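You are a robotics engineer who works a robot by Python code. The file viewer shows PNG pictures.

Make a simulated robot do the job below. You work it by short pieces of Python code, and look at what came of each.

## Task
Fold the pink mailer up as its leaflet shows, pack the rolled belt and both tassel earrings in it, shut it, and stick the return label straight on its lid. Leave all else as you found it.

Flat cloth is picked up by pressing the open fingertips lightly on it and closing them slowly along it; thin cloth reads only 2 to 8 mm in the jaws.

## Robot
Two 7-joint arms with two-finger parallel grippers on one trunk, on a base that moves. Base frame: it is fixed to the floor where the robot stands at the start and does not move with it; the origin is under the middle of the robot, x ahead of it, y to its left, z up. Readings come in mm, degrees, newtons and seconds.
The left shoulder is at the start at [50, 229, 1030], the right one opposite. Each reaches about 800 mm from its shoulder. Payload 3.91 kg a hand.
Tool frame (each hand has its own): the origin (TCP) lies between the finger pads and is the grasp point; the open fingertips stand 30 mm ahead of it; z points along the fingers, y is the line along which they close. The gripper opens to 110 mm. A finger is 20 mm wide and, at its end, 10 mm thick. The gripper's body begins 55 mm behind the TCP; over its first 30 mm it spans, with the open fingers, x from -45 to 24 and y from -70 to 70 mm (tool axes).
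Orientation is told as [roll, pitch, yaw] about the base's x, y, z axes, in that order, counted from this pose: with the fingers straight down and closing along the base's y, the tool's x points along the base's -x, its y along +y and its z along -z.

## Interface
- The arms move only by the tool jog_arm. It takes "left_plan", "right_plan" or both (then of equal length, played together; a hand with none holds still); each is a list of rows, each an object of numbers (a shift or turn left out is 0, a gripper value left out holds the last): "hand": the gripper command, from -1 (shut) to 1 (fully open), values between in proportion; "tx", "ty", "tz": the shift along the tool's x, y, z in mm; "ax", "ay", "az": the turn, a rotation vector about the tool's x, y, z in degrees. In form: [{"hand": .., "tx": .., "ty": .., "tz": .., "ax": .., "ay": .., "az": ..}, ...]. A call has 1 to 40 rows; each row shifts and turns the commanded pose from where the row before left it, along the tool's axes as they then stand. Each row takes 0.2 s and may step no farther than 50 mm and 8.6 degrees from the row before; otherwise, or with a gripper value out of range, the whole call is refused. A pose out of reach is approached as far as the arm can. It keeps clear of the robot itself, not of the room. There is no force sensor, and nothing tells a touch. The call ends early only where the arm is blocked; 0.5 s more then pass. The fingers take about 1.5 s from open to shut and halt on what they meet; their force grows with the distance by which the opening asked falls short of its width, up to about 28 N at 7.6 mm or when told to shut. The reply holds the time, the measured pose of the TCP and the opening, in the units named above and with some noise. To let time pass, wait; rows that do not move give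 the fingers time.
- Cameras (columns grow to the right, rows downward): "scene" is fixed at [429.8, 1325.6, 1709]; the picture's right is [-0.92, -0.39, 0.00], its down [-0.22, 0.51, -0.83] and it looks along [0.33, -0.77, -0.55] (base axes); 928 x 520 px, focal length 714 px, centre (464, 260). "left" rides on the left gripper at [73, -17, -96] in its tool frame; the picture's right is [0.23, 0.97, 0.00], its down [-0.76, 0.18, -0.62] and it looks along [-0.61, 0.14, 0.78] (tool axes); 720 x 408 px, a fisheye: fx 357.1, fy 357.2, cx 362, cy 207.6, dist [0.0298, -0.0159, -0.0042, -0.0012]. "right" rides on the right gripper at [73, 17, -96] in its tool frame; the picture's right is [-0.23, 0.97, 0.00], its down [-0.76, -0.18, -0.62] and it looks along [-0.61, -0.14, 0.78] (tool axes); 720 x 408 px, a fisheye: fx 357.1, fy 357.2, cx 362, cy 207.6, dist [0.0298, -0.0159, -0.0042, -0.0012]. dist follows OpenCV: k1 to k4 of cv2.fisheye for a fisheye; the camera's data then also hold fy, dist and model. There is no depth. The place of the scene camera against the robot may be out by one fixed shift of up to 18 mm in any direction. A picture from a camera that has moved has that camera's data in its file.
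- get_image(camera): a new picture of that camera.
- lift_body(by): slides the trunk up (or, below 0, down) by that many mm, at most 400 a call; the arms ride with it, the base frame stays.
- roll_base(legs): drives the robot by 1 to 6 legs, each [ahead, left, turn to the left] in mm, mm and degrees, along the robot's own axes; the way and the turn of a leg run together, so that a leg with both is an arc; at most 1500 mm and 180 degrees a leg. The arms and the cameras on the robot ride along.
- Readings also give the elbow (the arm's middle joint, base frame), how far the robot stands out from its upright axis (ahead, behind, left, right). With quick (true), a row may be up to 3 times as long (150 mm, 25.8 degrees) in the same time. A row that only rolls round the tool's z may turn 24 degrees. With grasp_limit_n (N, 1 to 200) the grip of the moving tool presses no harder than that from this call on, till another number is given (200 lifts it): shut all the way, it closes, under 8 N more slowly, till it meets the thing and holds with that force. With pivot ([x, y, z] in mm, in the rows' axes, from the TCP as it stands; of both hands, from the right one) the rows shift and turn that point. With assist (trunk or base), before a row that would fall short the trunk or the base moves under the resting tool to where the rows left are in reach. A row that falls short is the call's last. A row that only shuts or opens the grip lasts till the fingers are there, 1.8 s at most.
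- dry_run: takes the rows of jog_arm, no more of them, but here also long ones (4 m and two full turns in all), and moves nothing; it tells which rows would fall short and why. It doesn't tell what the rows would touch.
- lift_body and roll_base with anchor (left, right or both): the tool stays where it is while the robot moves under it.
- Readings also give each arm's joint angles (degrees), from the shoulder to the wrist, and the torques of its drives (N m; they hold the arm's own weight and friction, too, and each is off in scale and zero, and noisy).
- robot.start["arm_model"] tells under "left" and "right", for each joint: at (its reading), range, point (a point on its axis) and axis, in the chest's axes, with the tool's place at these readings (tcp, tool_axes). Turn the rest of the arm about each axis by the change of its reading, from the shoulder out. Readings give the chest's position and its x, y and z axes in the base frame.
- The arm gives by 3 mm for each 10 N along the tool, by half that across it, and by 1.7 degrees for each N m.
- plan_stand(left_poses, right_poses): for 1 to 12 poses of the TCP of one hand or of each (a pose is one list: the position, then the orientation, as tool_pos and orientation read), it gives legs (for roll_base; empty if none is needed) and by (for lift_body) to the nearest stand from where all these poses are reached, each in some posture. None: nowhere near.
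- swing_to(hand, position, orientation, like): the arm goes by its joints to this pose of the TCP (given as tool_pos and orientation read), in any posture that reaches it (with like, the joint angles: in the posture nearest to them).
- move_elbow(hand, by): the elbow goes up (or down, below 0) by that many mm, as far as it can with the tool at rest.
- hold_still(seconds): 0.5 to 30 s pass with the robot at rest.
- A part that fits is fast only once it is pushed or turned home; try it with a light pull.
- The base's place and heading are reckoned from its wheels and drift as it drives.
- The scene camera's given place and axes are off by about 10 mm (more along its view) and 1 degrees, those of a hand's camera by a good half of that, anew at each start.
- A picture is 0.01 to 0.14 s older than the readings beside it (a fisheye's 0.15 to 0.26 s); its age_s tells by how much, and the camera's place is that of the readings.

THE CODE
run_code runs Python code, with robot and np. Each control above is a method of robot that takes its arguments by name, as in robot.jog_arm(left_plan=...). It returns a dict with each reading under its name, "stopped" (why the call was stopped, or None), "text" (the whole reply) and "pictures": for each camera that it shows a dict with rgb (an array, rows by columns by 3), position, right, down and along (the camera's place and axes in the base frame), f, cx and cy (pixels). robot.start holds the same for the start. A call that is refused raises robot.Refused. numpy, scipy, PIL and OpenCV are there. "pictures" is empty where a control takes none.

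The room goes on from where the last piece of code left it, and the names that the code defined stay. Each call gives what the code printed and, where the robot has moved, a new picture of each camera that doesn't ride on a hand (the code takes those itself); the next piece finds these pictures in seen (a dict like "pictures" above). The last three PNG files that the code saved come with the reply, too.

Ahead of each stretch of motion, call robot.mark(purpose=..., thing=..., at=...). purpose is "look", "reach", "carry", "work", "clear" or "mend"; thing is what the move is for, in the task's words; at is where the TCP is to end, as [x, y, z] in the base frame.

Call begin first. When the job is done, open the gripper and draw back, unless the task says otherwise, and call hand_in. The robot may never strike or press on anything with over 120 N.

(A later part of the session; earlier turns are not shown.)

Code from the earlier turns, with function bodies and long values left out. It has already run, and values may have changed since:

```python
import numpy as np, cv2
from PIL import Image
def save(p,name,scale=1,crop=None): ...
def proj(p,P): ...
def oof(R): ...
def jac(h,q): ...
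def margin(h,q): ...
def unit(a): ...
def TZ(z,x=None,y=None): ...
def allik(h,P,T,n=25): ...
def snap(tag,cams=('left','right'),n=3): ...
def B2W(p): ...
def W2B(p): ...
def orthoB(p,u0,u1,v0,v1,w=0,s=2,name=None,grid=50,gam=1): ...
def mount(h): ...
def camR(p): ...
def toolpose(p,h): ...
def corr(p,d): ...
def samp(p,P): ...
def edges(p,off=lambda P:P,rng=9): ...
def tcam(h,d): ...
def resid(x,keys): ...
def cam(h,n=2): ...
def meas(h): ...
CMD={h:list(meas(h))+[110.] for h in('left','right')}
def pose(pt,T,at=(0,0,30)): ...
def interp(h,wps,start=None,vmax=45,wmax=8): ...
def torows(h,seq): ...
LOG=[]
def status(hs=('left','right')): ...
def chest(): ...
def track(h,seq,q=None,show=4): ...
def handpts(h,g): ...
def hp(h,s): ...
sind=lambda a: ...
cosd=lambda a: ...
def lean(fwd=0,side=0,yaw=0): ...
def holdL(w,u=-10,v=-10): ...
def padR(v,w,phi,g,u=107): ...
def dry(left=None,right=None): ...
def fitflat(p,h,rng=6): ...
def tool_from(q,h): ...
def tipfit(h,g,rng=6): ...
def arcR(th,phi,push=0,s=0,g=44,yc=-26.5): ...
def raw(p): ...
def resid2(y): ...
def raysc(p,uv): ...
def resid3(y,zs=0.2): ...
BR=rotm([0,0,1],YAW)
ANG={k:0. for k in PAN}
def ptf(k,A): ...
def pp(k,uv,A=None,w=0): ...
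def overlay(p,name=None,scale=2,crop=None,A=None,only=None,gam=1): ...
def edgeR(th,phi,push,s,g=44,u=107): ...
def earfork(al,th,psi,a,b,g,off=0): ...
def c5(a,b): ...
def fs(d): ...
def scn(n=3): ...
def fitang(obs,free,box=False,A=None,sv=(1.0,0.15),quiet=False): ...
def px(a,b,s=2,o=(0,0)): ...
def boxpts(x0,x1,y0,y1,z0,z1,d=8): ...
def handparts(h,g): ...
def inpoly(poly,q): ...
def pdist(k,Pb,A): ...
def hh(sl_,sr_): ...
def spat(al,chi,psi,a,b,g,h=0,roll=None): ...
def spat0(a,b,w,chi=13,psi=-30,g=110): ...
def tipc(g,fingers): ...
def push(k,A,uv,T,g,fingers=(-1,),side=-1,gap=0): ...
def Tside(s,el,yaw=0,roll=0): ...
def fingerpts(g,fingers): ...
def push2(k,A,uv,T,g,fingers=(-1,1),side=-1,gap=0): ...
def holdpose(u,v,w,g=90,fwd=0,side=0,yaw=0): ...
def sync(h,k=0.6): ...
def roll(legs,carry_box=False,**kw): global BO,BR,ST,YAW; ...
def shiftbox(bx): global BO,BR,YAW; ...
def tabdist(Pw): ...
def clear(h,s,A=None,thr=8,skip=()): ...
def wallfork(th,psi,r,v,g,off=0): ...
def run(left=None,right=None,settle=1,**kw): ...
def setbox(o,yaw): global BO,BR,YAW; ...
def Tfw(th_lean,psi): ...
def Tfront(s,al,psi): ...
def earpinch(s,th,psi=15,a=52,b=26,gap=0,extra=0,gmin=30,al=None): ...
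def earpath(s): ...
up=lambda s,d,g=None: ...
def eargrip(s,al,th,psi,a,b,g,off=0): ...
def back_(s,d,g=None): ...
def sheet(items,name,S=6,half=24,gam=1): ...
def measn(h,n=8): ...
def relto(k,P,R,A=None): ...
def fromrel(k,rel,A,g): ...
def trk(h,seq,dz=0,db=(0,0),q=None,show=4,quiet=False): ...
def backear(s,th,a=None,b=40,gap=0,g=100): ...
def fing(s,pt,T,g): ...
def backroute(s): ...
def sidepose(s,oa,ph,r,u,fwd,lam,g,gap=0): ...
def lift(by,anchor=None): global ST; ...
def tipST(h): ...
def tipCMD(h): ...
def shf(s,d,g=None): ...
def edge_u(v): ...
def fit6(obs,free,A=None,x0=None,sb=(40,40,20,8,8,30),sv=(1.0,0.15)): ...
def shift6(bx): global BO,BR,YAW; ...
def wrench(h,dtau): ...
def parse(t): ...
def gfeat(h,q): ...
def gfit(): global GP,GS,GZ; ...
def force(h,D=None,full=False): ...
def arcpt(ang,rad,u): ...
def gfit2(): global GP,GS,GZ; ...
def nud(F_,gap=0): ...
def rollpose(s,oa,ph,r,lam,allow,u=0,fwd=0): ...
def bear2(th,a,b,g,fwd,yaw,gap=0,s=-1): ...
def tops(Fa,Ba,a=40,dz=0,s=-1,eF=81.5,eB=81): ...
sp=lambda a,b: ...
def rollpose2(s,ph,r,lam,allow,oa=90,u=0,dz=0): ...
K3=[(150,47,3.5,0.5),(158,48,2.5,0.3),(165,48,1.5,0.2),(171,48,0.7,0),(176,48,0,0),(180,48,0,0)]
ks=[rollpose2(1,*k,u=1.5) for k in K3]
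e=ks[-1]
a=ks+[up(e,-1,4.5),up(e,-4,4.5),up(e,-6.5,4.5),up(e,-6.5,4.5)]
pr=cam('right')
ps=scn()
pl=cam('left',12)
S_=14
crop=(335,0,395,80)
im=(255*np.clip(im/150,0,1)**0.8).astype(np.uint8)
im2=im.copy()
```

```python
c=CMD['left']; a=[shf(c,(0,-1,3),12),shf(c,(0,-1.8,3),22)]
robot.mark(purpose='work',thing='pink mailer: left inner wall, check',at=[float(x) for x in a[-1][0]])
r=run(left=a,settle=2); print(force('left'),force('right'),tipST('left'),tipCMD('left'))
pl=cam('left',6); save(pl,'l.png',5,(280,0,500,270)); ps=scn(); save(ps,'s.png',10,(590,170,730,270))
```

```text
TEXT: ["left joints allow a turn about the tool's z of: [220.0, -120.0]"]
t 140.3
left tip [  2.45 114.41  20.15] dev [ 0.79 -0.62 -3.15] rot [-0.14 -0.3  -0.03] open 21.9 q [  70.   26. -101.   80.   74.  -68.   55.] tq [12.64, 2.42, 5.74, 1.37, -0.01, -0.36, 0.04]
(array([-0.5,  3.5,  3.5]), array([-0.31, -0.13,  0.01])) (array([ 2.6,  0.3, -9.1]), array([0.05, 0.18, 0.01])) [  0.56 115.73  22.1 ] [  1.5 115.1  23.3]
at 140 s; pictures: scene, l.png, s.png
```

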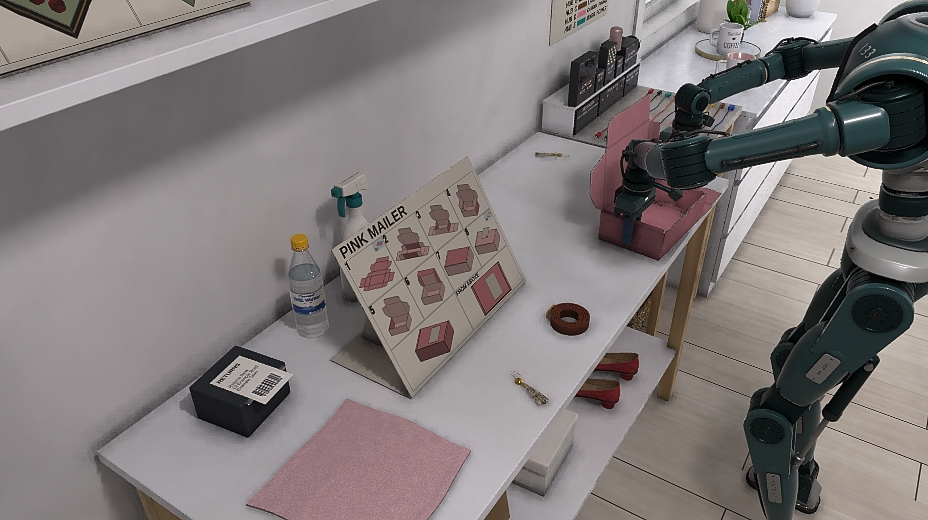

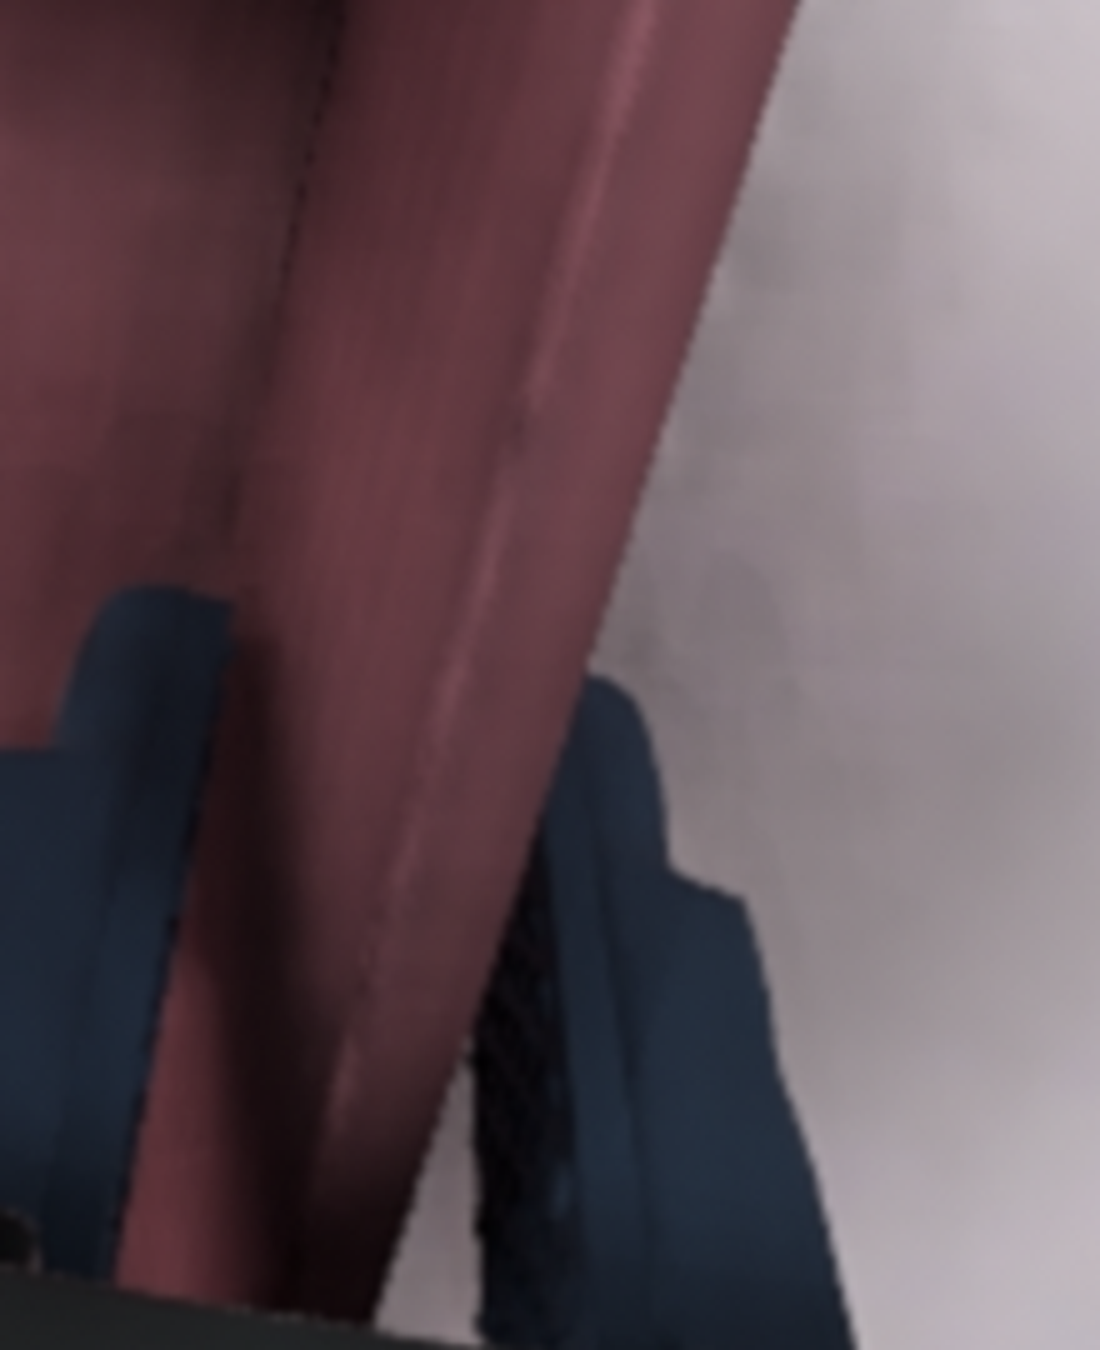

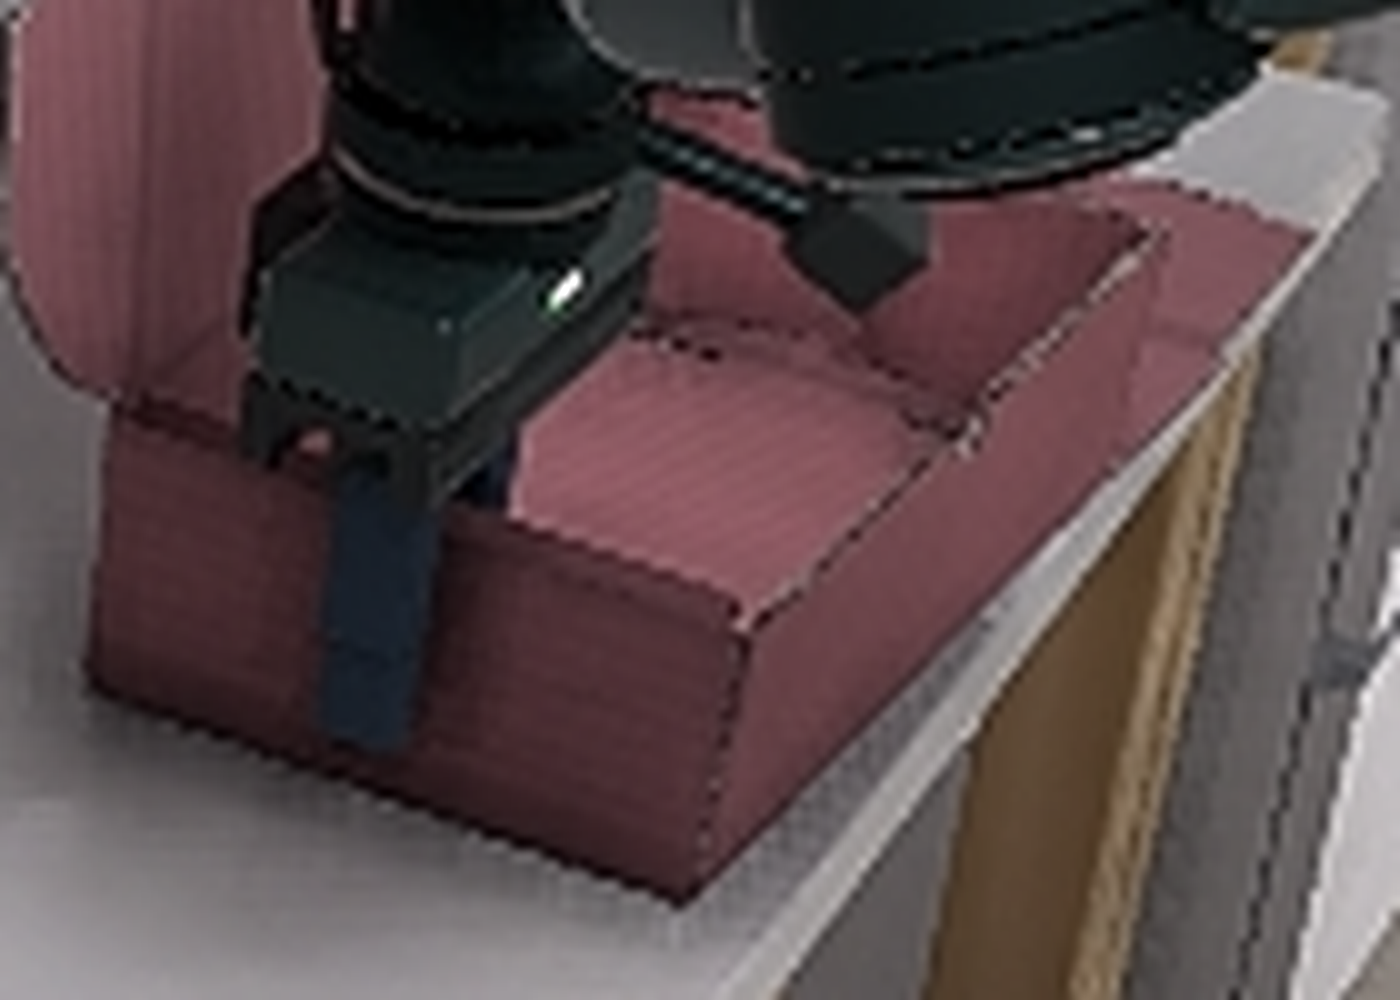

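```python
shiftbox([0,-1.8,0]); CMD['left'][0]=CMD['left'][0]+BR@[0,0,-1.8]
def seat(s,w,g,tilt=4,v=119.0,u=1.5): return (*pose((u,s*v,w),lean(0,s*tilt)),g)
a=[seat(1,21.5,17,2,118),seat(1,22,11)]
robot.mark(purpose='work',thing='pink mailer: left inner wall',at=[float(x) for x in seat(1,5,0)[0]])
run(left=a+[seat(1,22,0)],settle=0,grasp_limit_n=12); print(force('left'))
pl=cam('left',6); save(pl,'l0.png',5,(280,0,500,270))
run(left=[seat(1,16,0),seat(1,10,0),seat(1,4,0)],settle=2); print(force('left'),force('right'),tipST('left'))
pl=cam('left',8); save(pl,'l.png',5,(280,0,500,270)); ps=scn(); save(ps,'s.png',10,(590,170,730,270))
```

```text
box [ 583.34 -227.68  800.4 ] -15.2
TEXT: ["left joints allow a turn about the tool's z of: [230.0, -120.0]"]
t 141.7
left tip [  0.72 117.58  22.22] dev [-0.91 -1.1   0.24] rot [-0.61 -0.23 -0.28] open 12.4 q [  71.   24. -102.   79.   73.  -70.   57.] tq [11.82, 2.46, 5.0, 0.93, -0.15, -0.77, 0.02]
(array([-0.5,  3.8,  1.6]), array([-0.08, -0.05, -0.01]))
TEXT: ["left joints allow a turn about the tool's z of: [230.0, -120.0]"]
t 143.4
left tip [  1.89 120.37   9.3 ] dev [0.21 2.02 5.34] rot [-1.24 -0.35 -0.07] open 11.4 q [  69.   24. -102.   77.   72.  -69.   55.] tq [5.76, -1.66, 2.56, 1.65, 0.3, 0.21, 0.09]
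(array([  0.8,  -4.4, -14.4]), array([0.73, 0.03, 0.07])) (array([ 0.3, -0.5, -8.1]), array([ 0.2 , -0.12,  0.03])) [  1.25 119.98  11.64]
at 143 s; pictures: scene, l0.png, l.png, s.png
```

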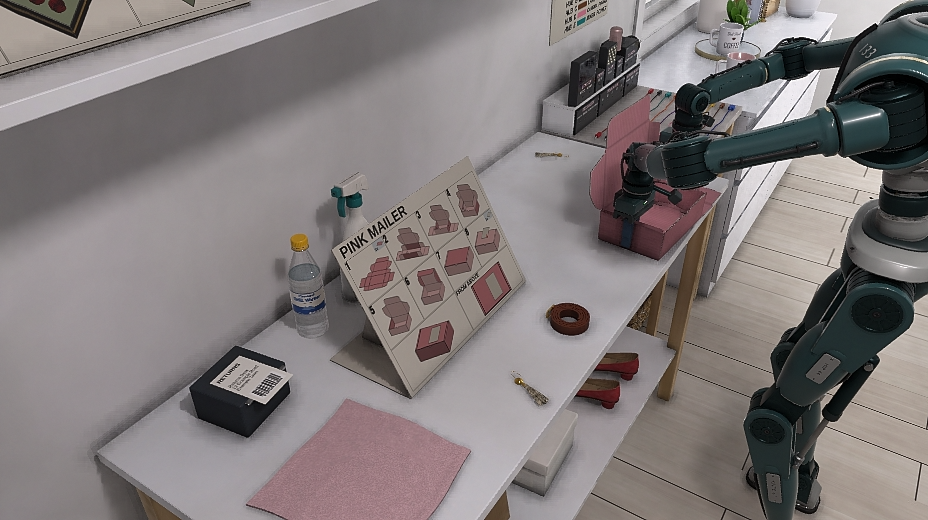

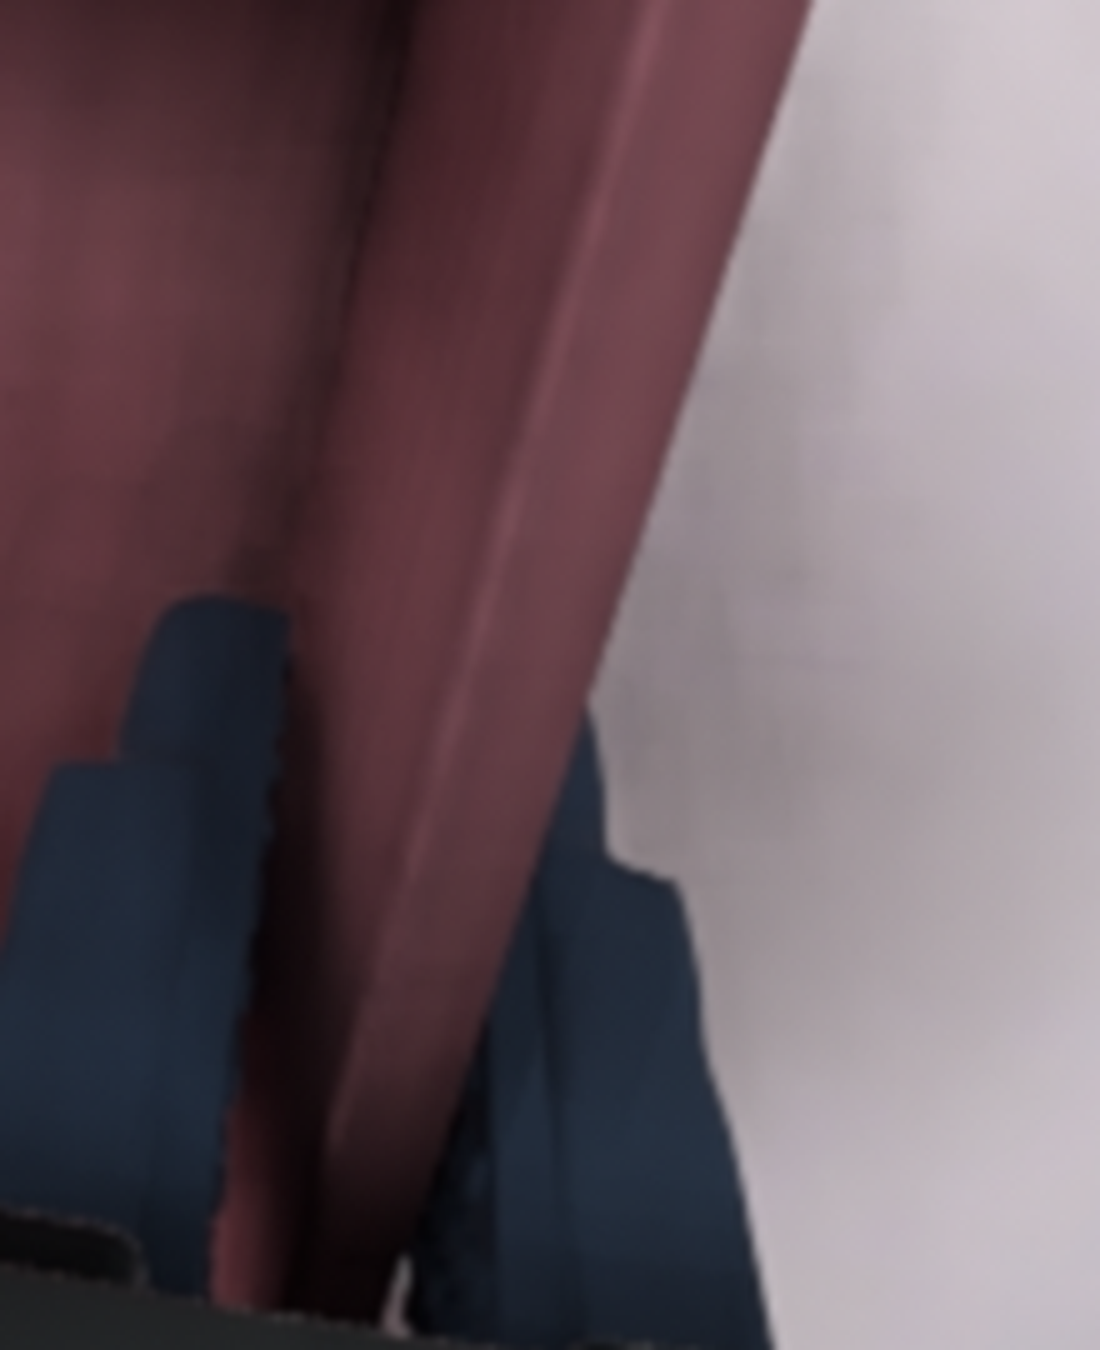

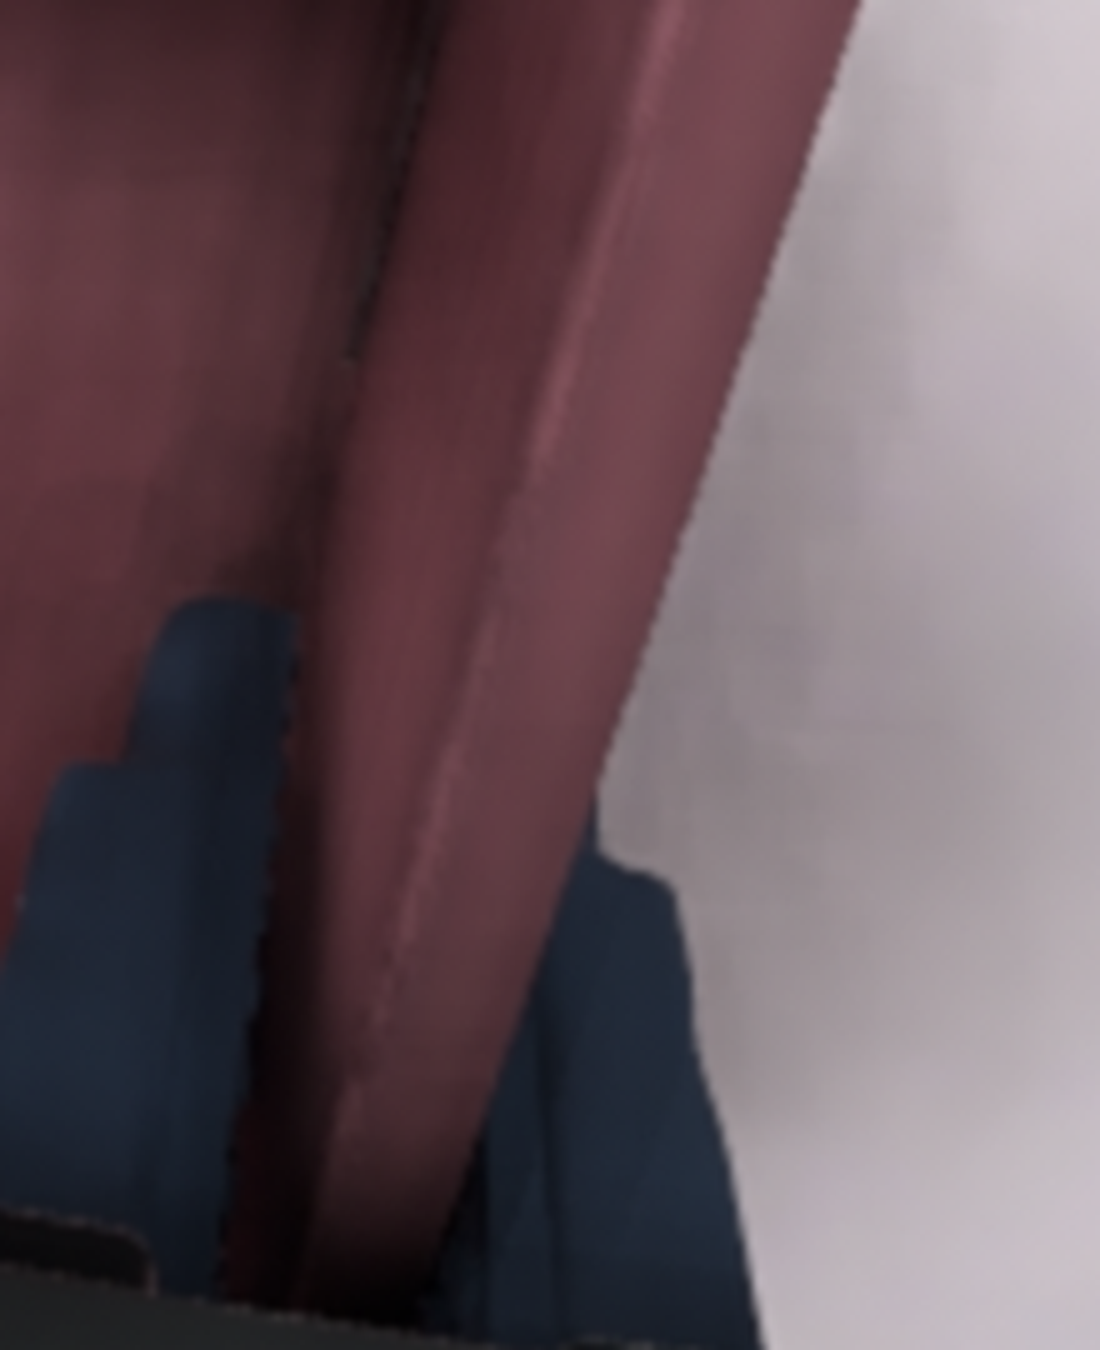

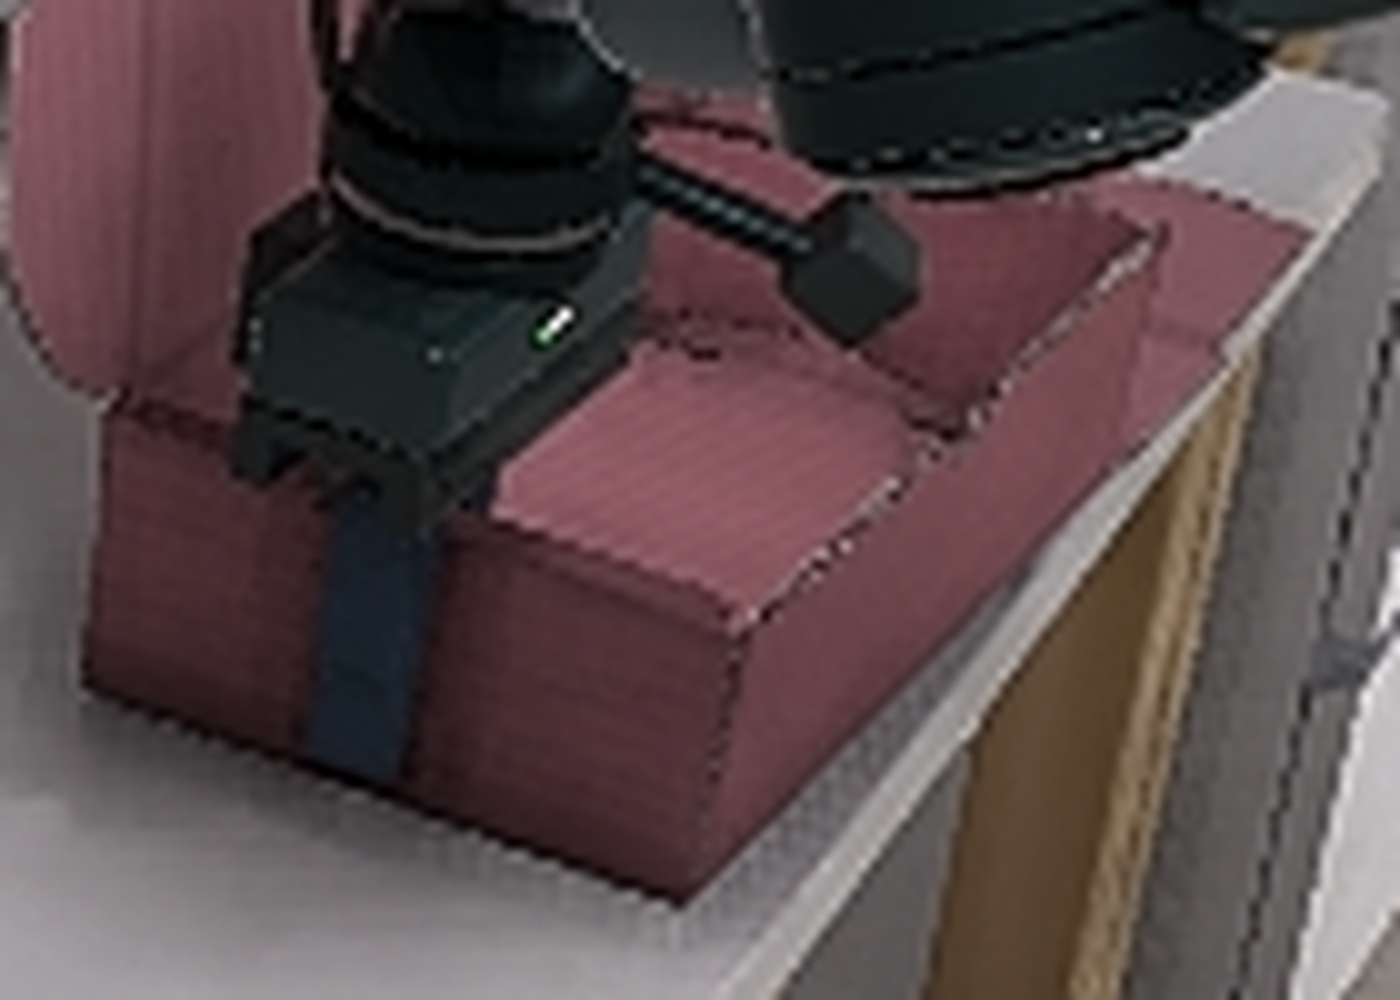

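```python
def zoomslot(p,name):
    S_=12; crop=(335,0,405,90)
    im=np.array(Image.fromarray(p['rgb']).crop(crop).resize((70*S_,90*S_),Image.BICUBIC)).astype(float); im=(255*np.clip(im/140,0,1)**0.75).astype(np.uint8)
    return im
z1=zoomslot(cam('left',12),None)
a=[seat(1,11,16,2,118.5),seat(1,12,22,0,116.5)]
run(left=a,settle=2,grasp_limit_n=200); print(force('left'),force('right'),tipST('left'))
pl=cam('left',12); Image.fromarray(np.hstack([z1,zoomslot(pl,None)])).save('z.png'); save(pl,'l.png',5,(280,0,500,270))
```

```text
TEXT: ["left joints allow a turn about the tool's z of: [220.0, -120.0]"]
t 144.4
left tip [  2.31 115.25  11.15] dev [ 0.55 -1.28 -0.85] rot [ 0.07 -0.49 -0.12] open 22.5 q [  69.   25. -102.   78.   74.  -66.   54.] tq [12.49, 1.94, 5.73, 1.73, 0.03, -0.37, 0.06]
(array([-1.3,  2.8,  3.9]), array([-0.19, -0.25,  0.03])) (array([ 2.4,  0.3, -8.6]), array([0.05, 0.04, 0.04])) [  1.91 115.66  13.6 ]
at 144 s; pictures: scene, z.png, l.png
```

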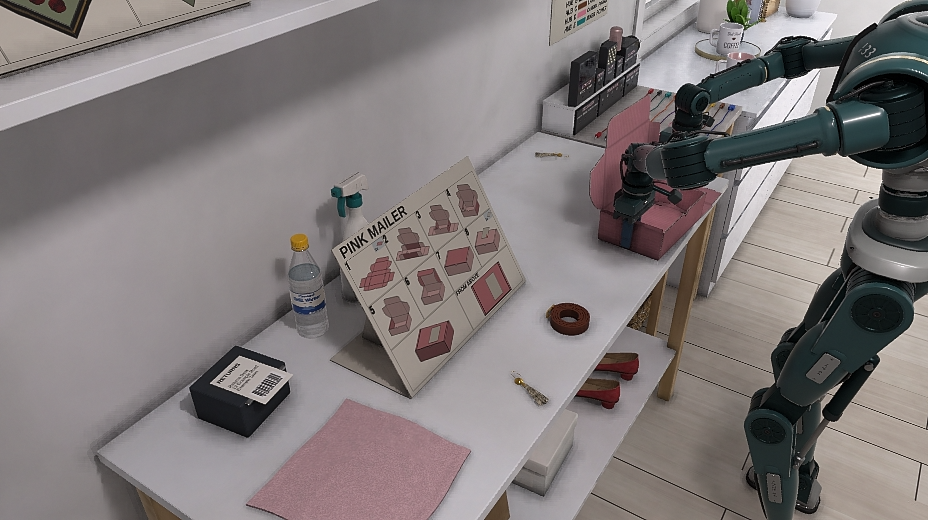

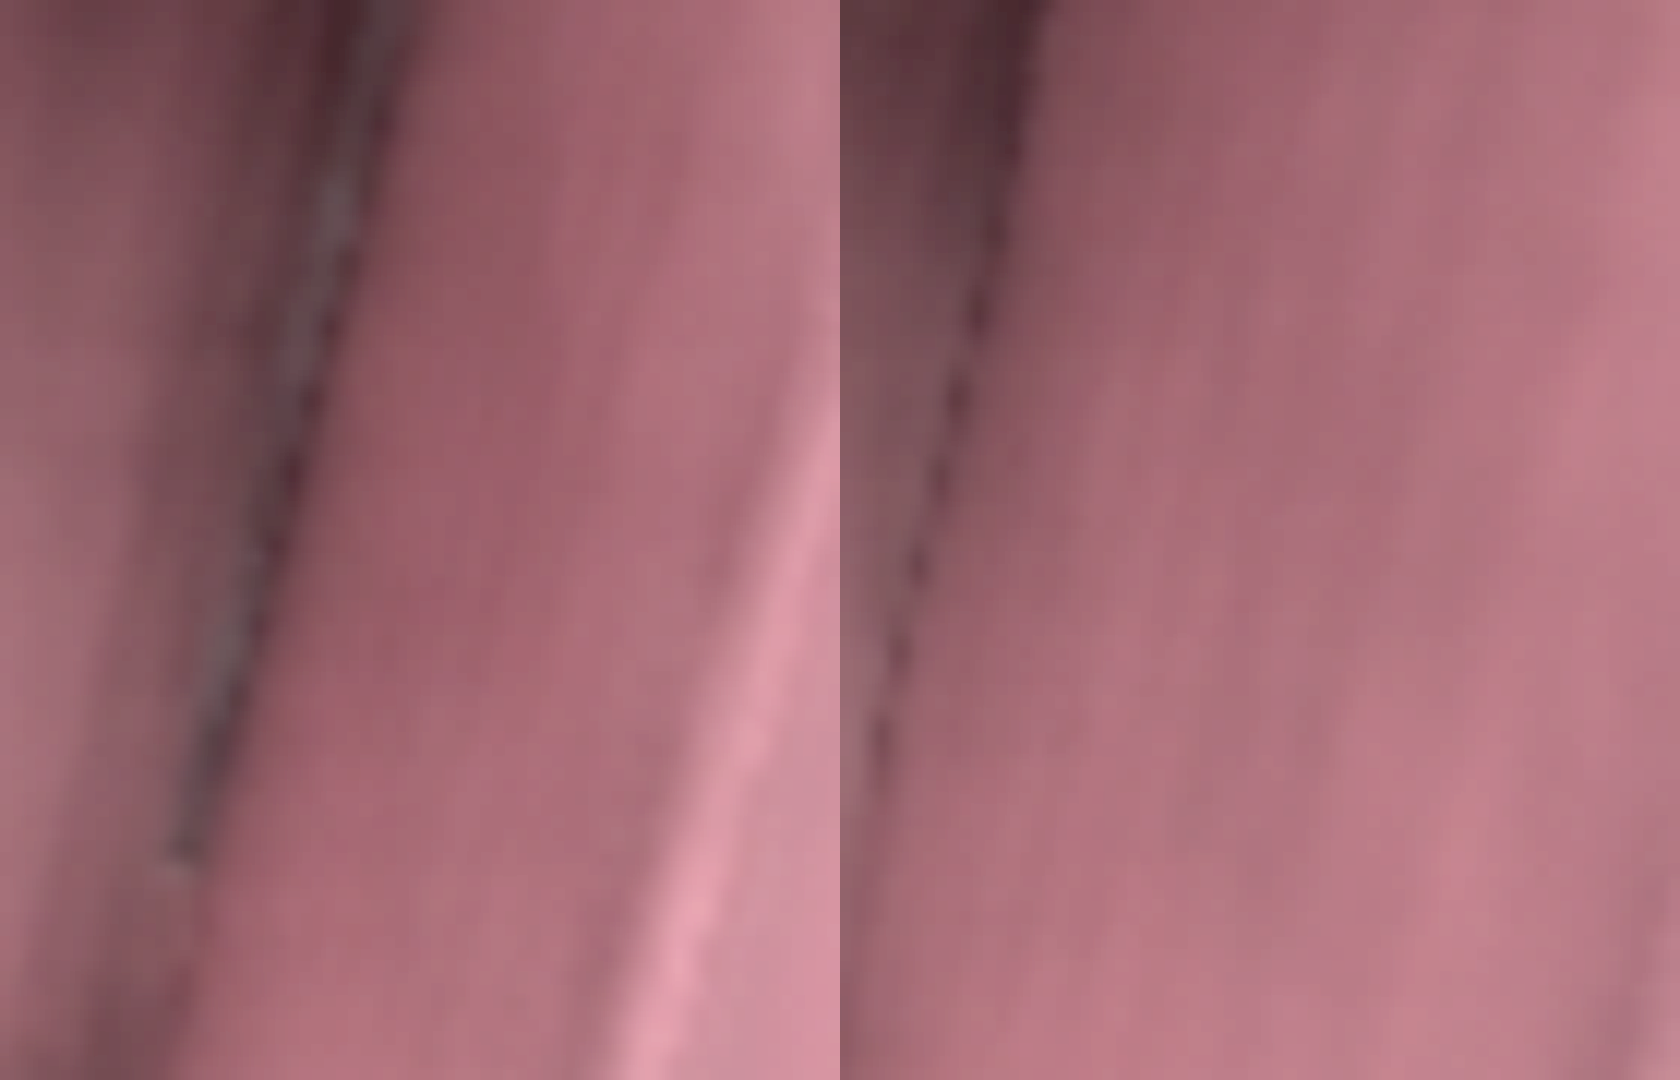

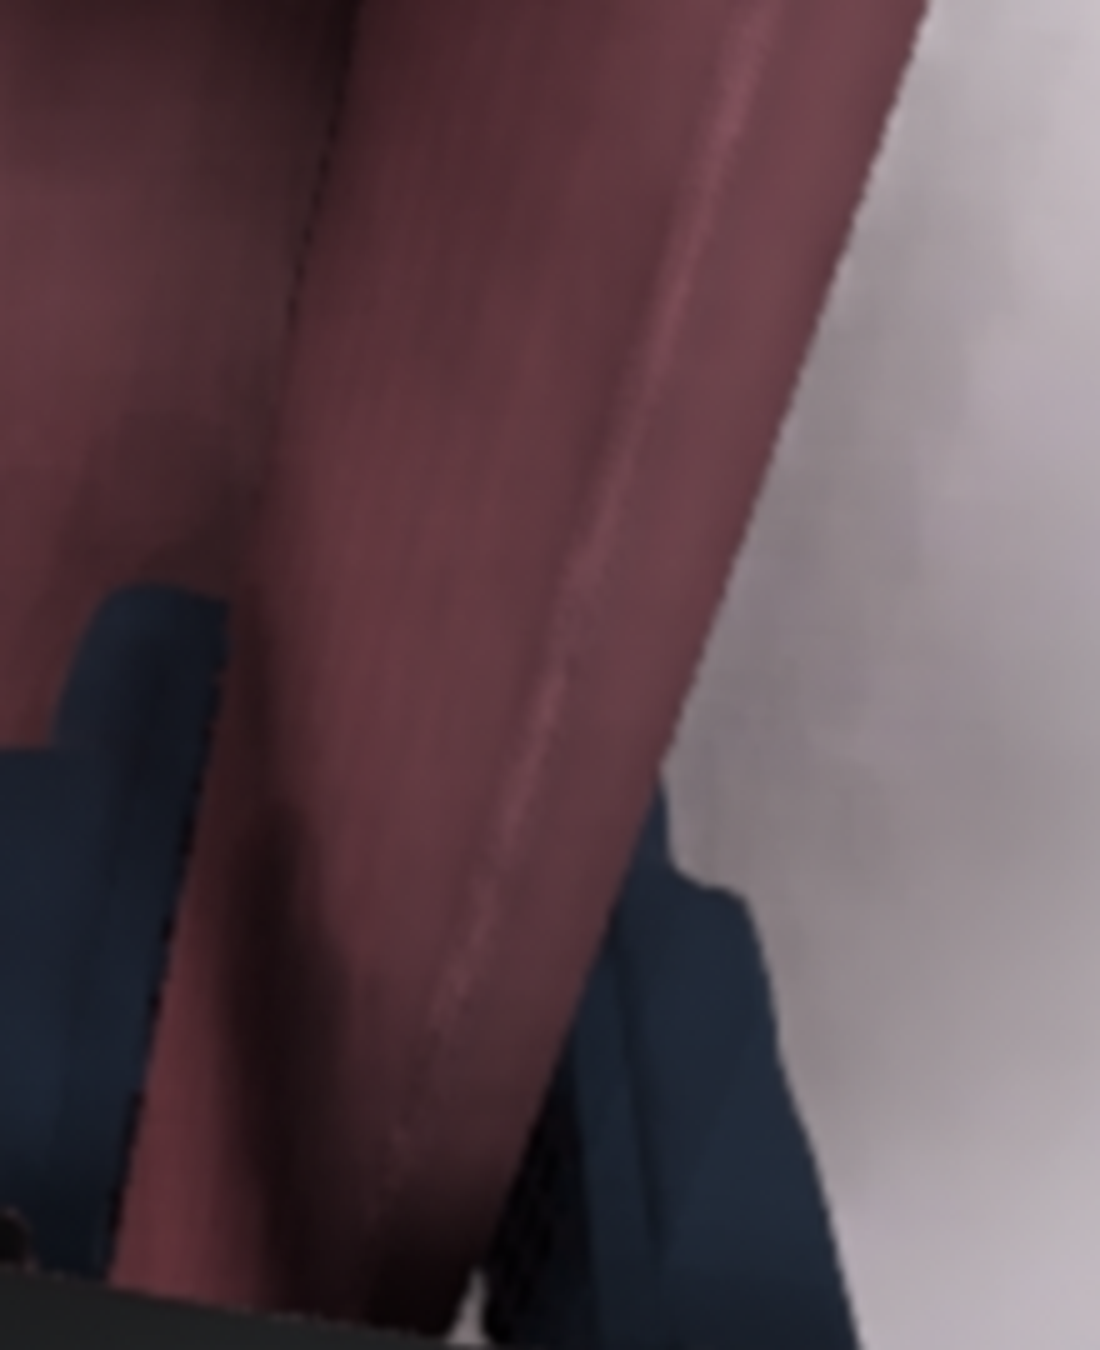

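```python
def seat2(s,w,g,tilt=1.5,u=16,fwd=33,v=117.3): return (*pose((u,s*v,w),lean(fwd,s*tilt)),g)
s=seat2(1,16.5,9); print(W2B(s[0]+s[1]@[24,0,-55]),clear('left',s,thr=12,skip=('oL','iL','eFL','eBL')),hh(s,CMD['right']))
a=interp('left',[seat2(1,24,14,v=116.8)])+[seat2(1,23,10),seat2(1,22,5)]
if dry(left=a+[seat2(1,0,5)]):
    robot.mark(purpose='work',thing='pink mailer: left inner wall',at=[float(x) for x in s[0]])
    run(left=a+[seat2(1,16,5),seat2(1,10,5),seat2(1,5,5)],settle=2); print(force('left'),force('right'),tipST('left'))
    pl=cam('left',8); overlay(pl,'l.png',2,gam=0.7); ps=scn(); save(ps,'s.png',10,(590,170,730,270))
```

```text
[-50.42 115.78  74.7 ] f-/base 11, f-/sL 1, f+/base 11, f+/sL -1, body/sL 2 122
every row is in reach
TEXT: ["left joints allow a turn about the tool's z of: [290.0, -150.0]"]
t 147.4
left tip [ 17.55 117.15  18.05] dev [ 1.19  0.3  12.82] rot [-0.91 -0.81 -0.18] open 8.9 q [  64.   33. -107.   99.   24.  -59.   90.] tq [0.09, -2.39, -0.95, 1.23, 1.51, 0.95, -0.04]
(array([  4.2,  -8.4, -28. ]), array([ 0.68, -0.55,  0.36])) (array([-2.2, -0.9, -5.8]), array([ 0.12, -0.06, -0.01])) [ 16.87 119.49  20.03]
at 147 s; pictures: scene, l.png, s.png
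```

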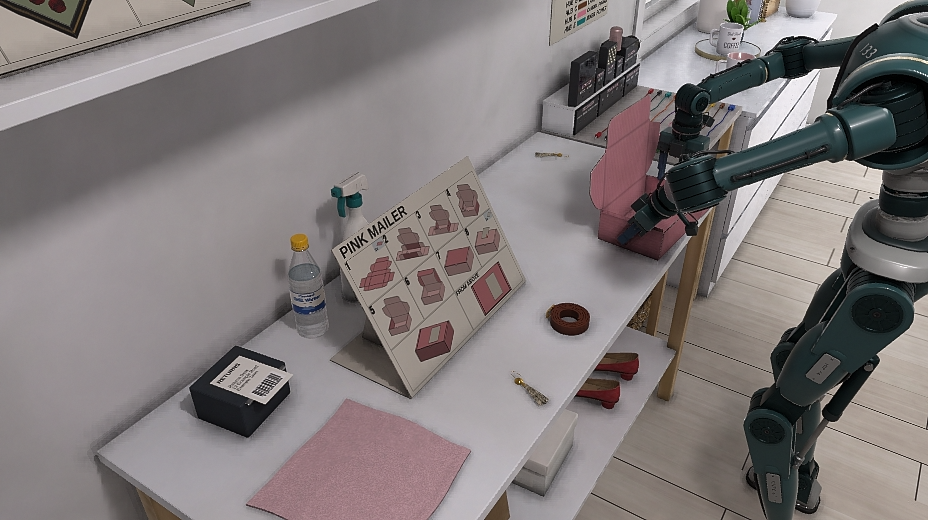

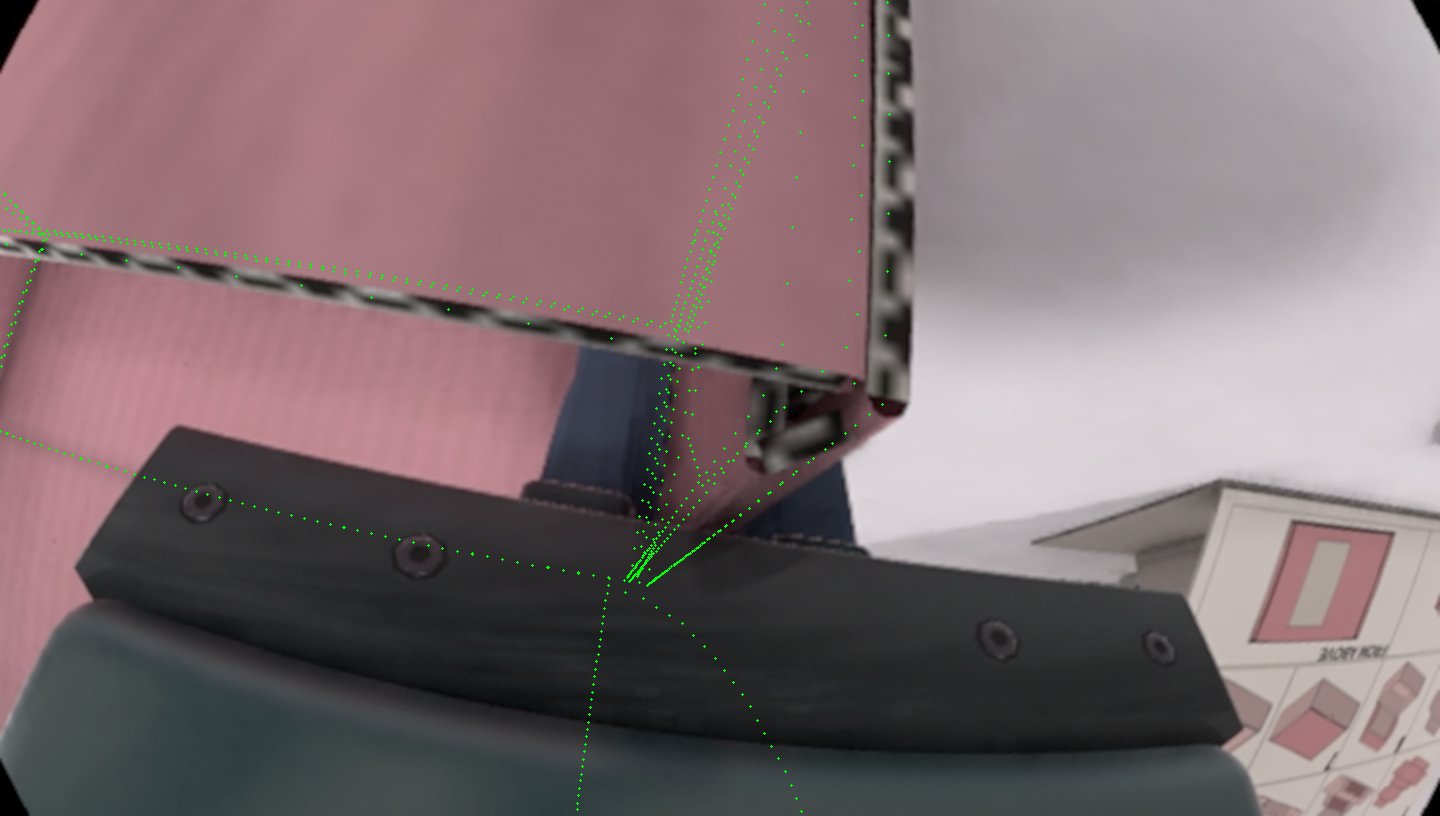

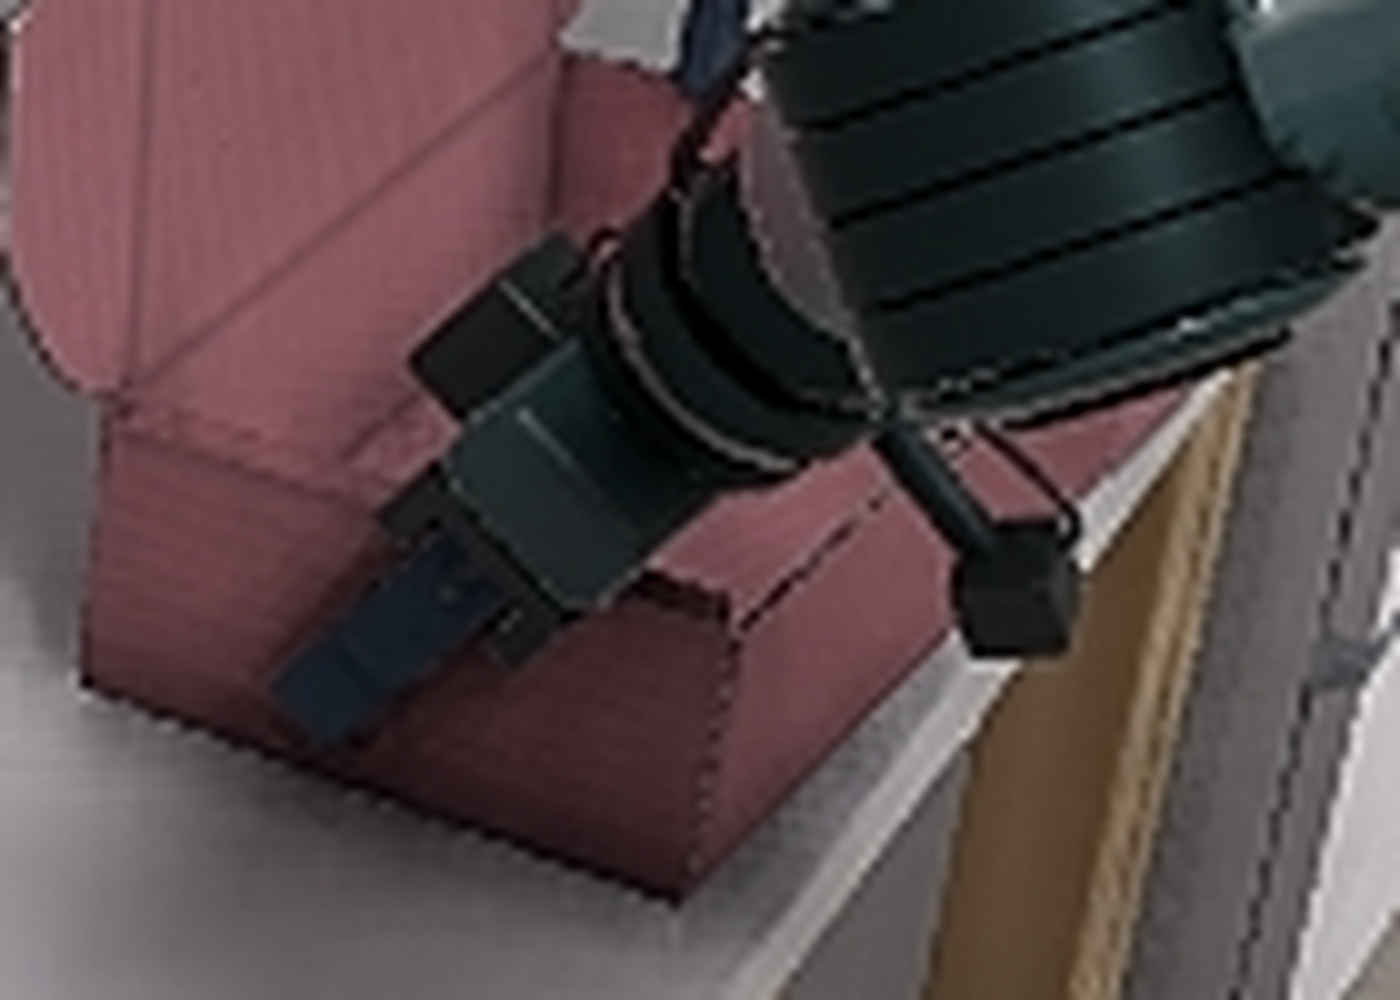

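```python
def xsec(p,s,name,S_=14):
    us=-73; vs=np.arange(128,104,-1/40)*s; ws=np.arange(84,60,-1/40); V,W=np.meshgrid(vs,ws); P=B2W(np.stack([np.full_like(V,us),V,W],-1)); uv=proj(p,P).astype(np.float32)
    im=cv2.remap(p['rgb'],uv[...,0],uv[...,1],cv2.INTER_CUBIC); im=(255*(im/255.)**0.6).astype(np.uint8)
    for v in range(106,128,2):
        for w in range(62,84,2): cv2.drawMarker(im,(int((128-v)*40),int((84-w)*40)),(0,255,0),cv2.MARKER_CROSS,5,1)
        cv2.putText(im,str(v),(int((128-v)*40)-12,12),0,0.45,(255,255,0),1)
    for w in range(62,84,2): cv2.putText(im,str(w),(2,int((84-w)*40)+4),0,0.45,(255,255,0),1)
    Image.fromarray(im).save(name)
pl=cam('left',12); xsec(pl,1,'x.png'); print(W2B(pl['position'])); save(pl,'l.png',10,(350,160,470,270))
```

```text
[-110.11  106.16   85.52]
at 147 s; pictures: x.png, l.png
```

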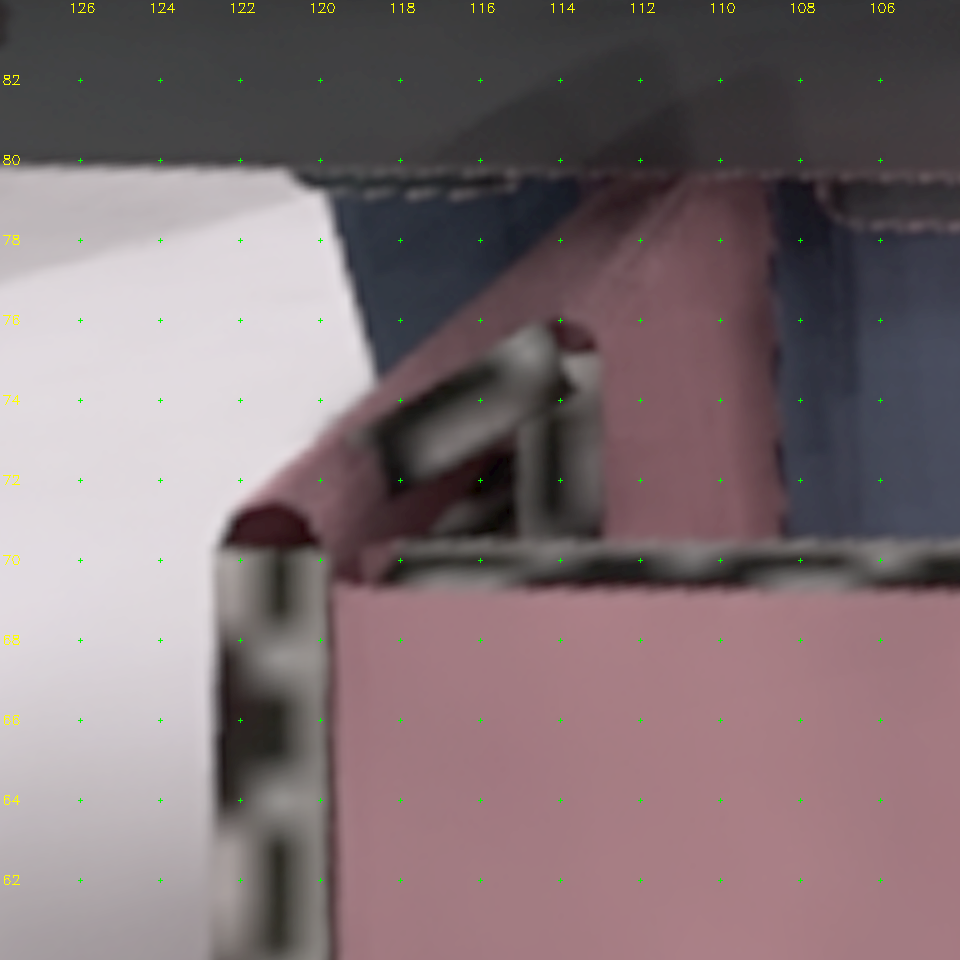

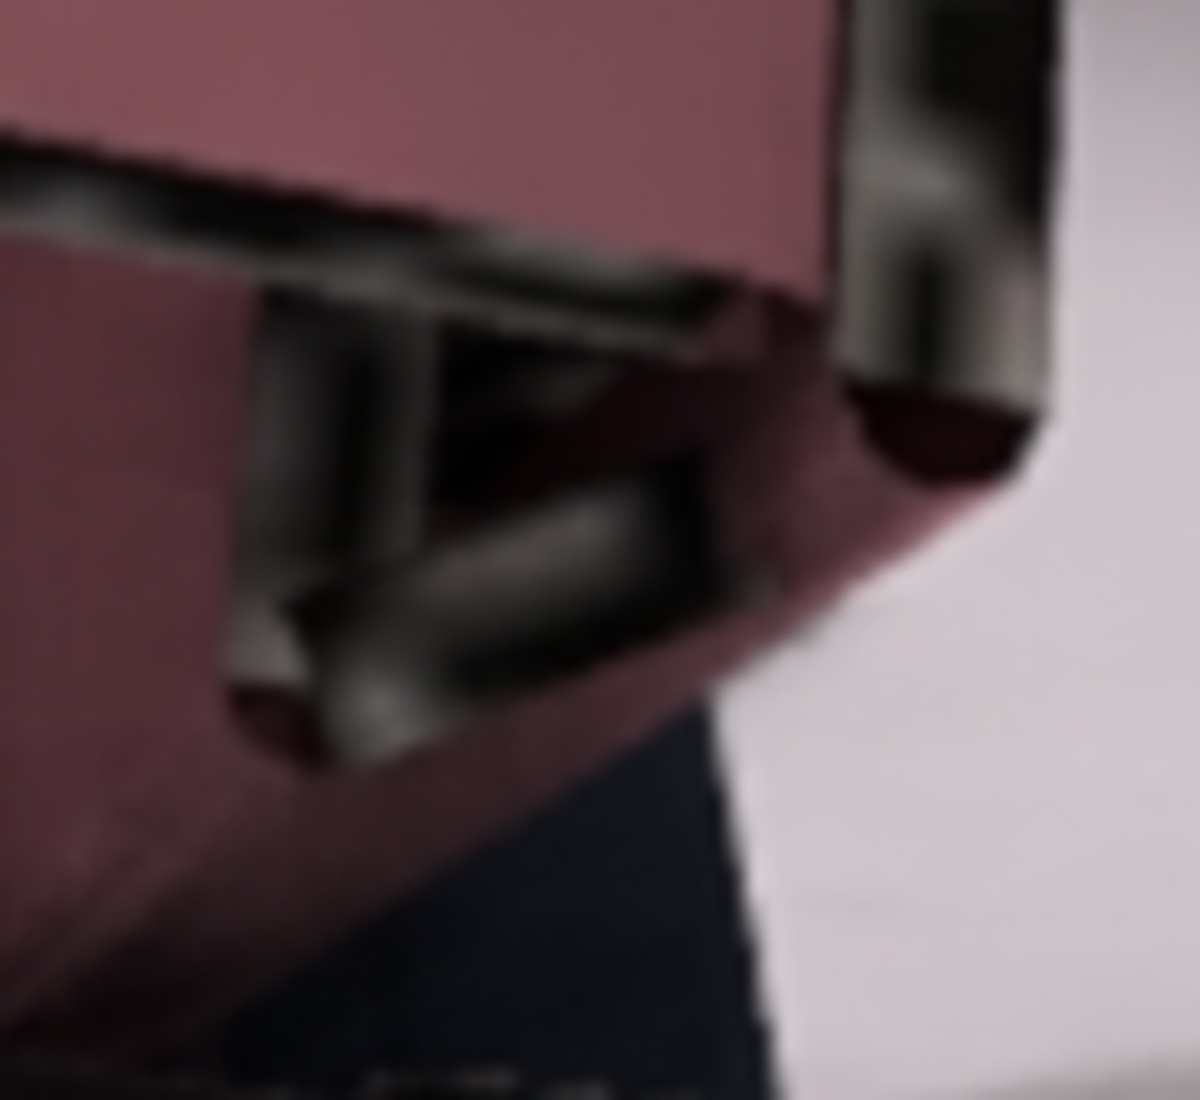

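```python
a=[seat2(1,4,5,2.6,v=119.4),seat2(1,-1,5,3,v=119.9),seat2(1,-5,5,3,v=119.9)]
run(left=a,settle=2); print(force('left'),force('right'),tipST('left'))
pl=cam('left',10); xsec(pl,1,'x.png'); save(pl,'l.png',2)
```

```text
TEXT: ["left joints allow a turn about the tool's z of: [290.0, -150.0]"]
t 148.7
left tip [ 17.64 118.54  12.91] dev [ 1.6  -0.41 17.92] rot [-1.72 -0.08 -0.69] open 9.4 q [  64.   32. -107.   98.   24.  -59.   88.] tq [-4.35, -0.48, -4.97, -1.45, 1.91, 0.6, -0.2]
(array([  6.9,  -6.7, -43.2]), array([ 0.8 , -1.17,  0.21])) (array([-2.6, -0.5, -4.9]), array([0.02, 0.04, 0.02])) [ 17.43 116.88  16.43]
at 149 s; pictures: scene, x.png, l.png
```

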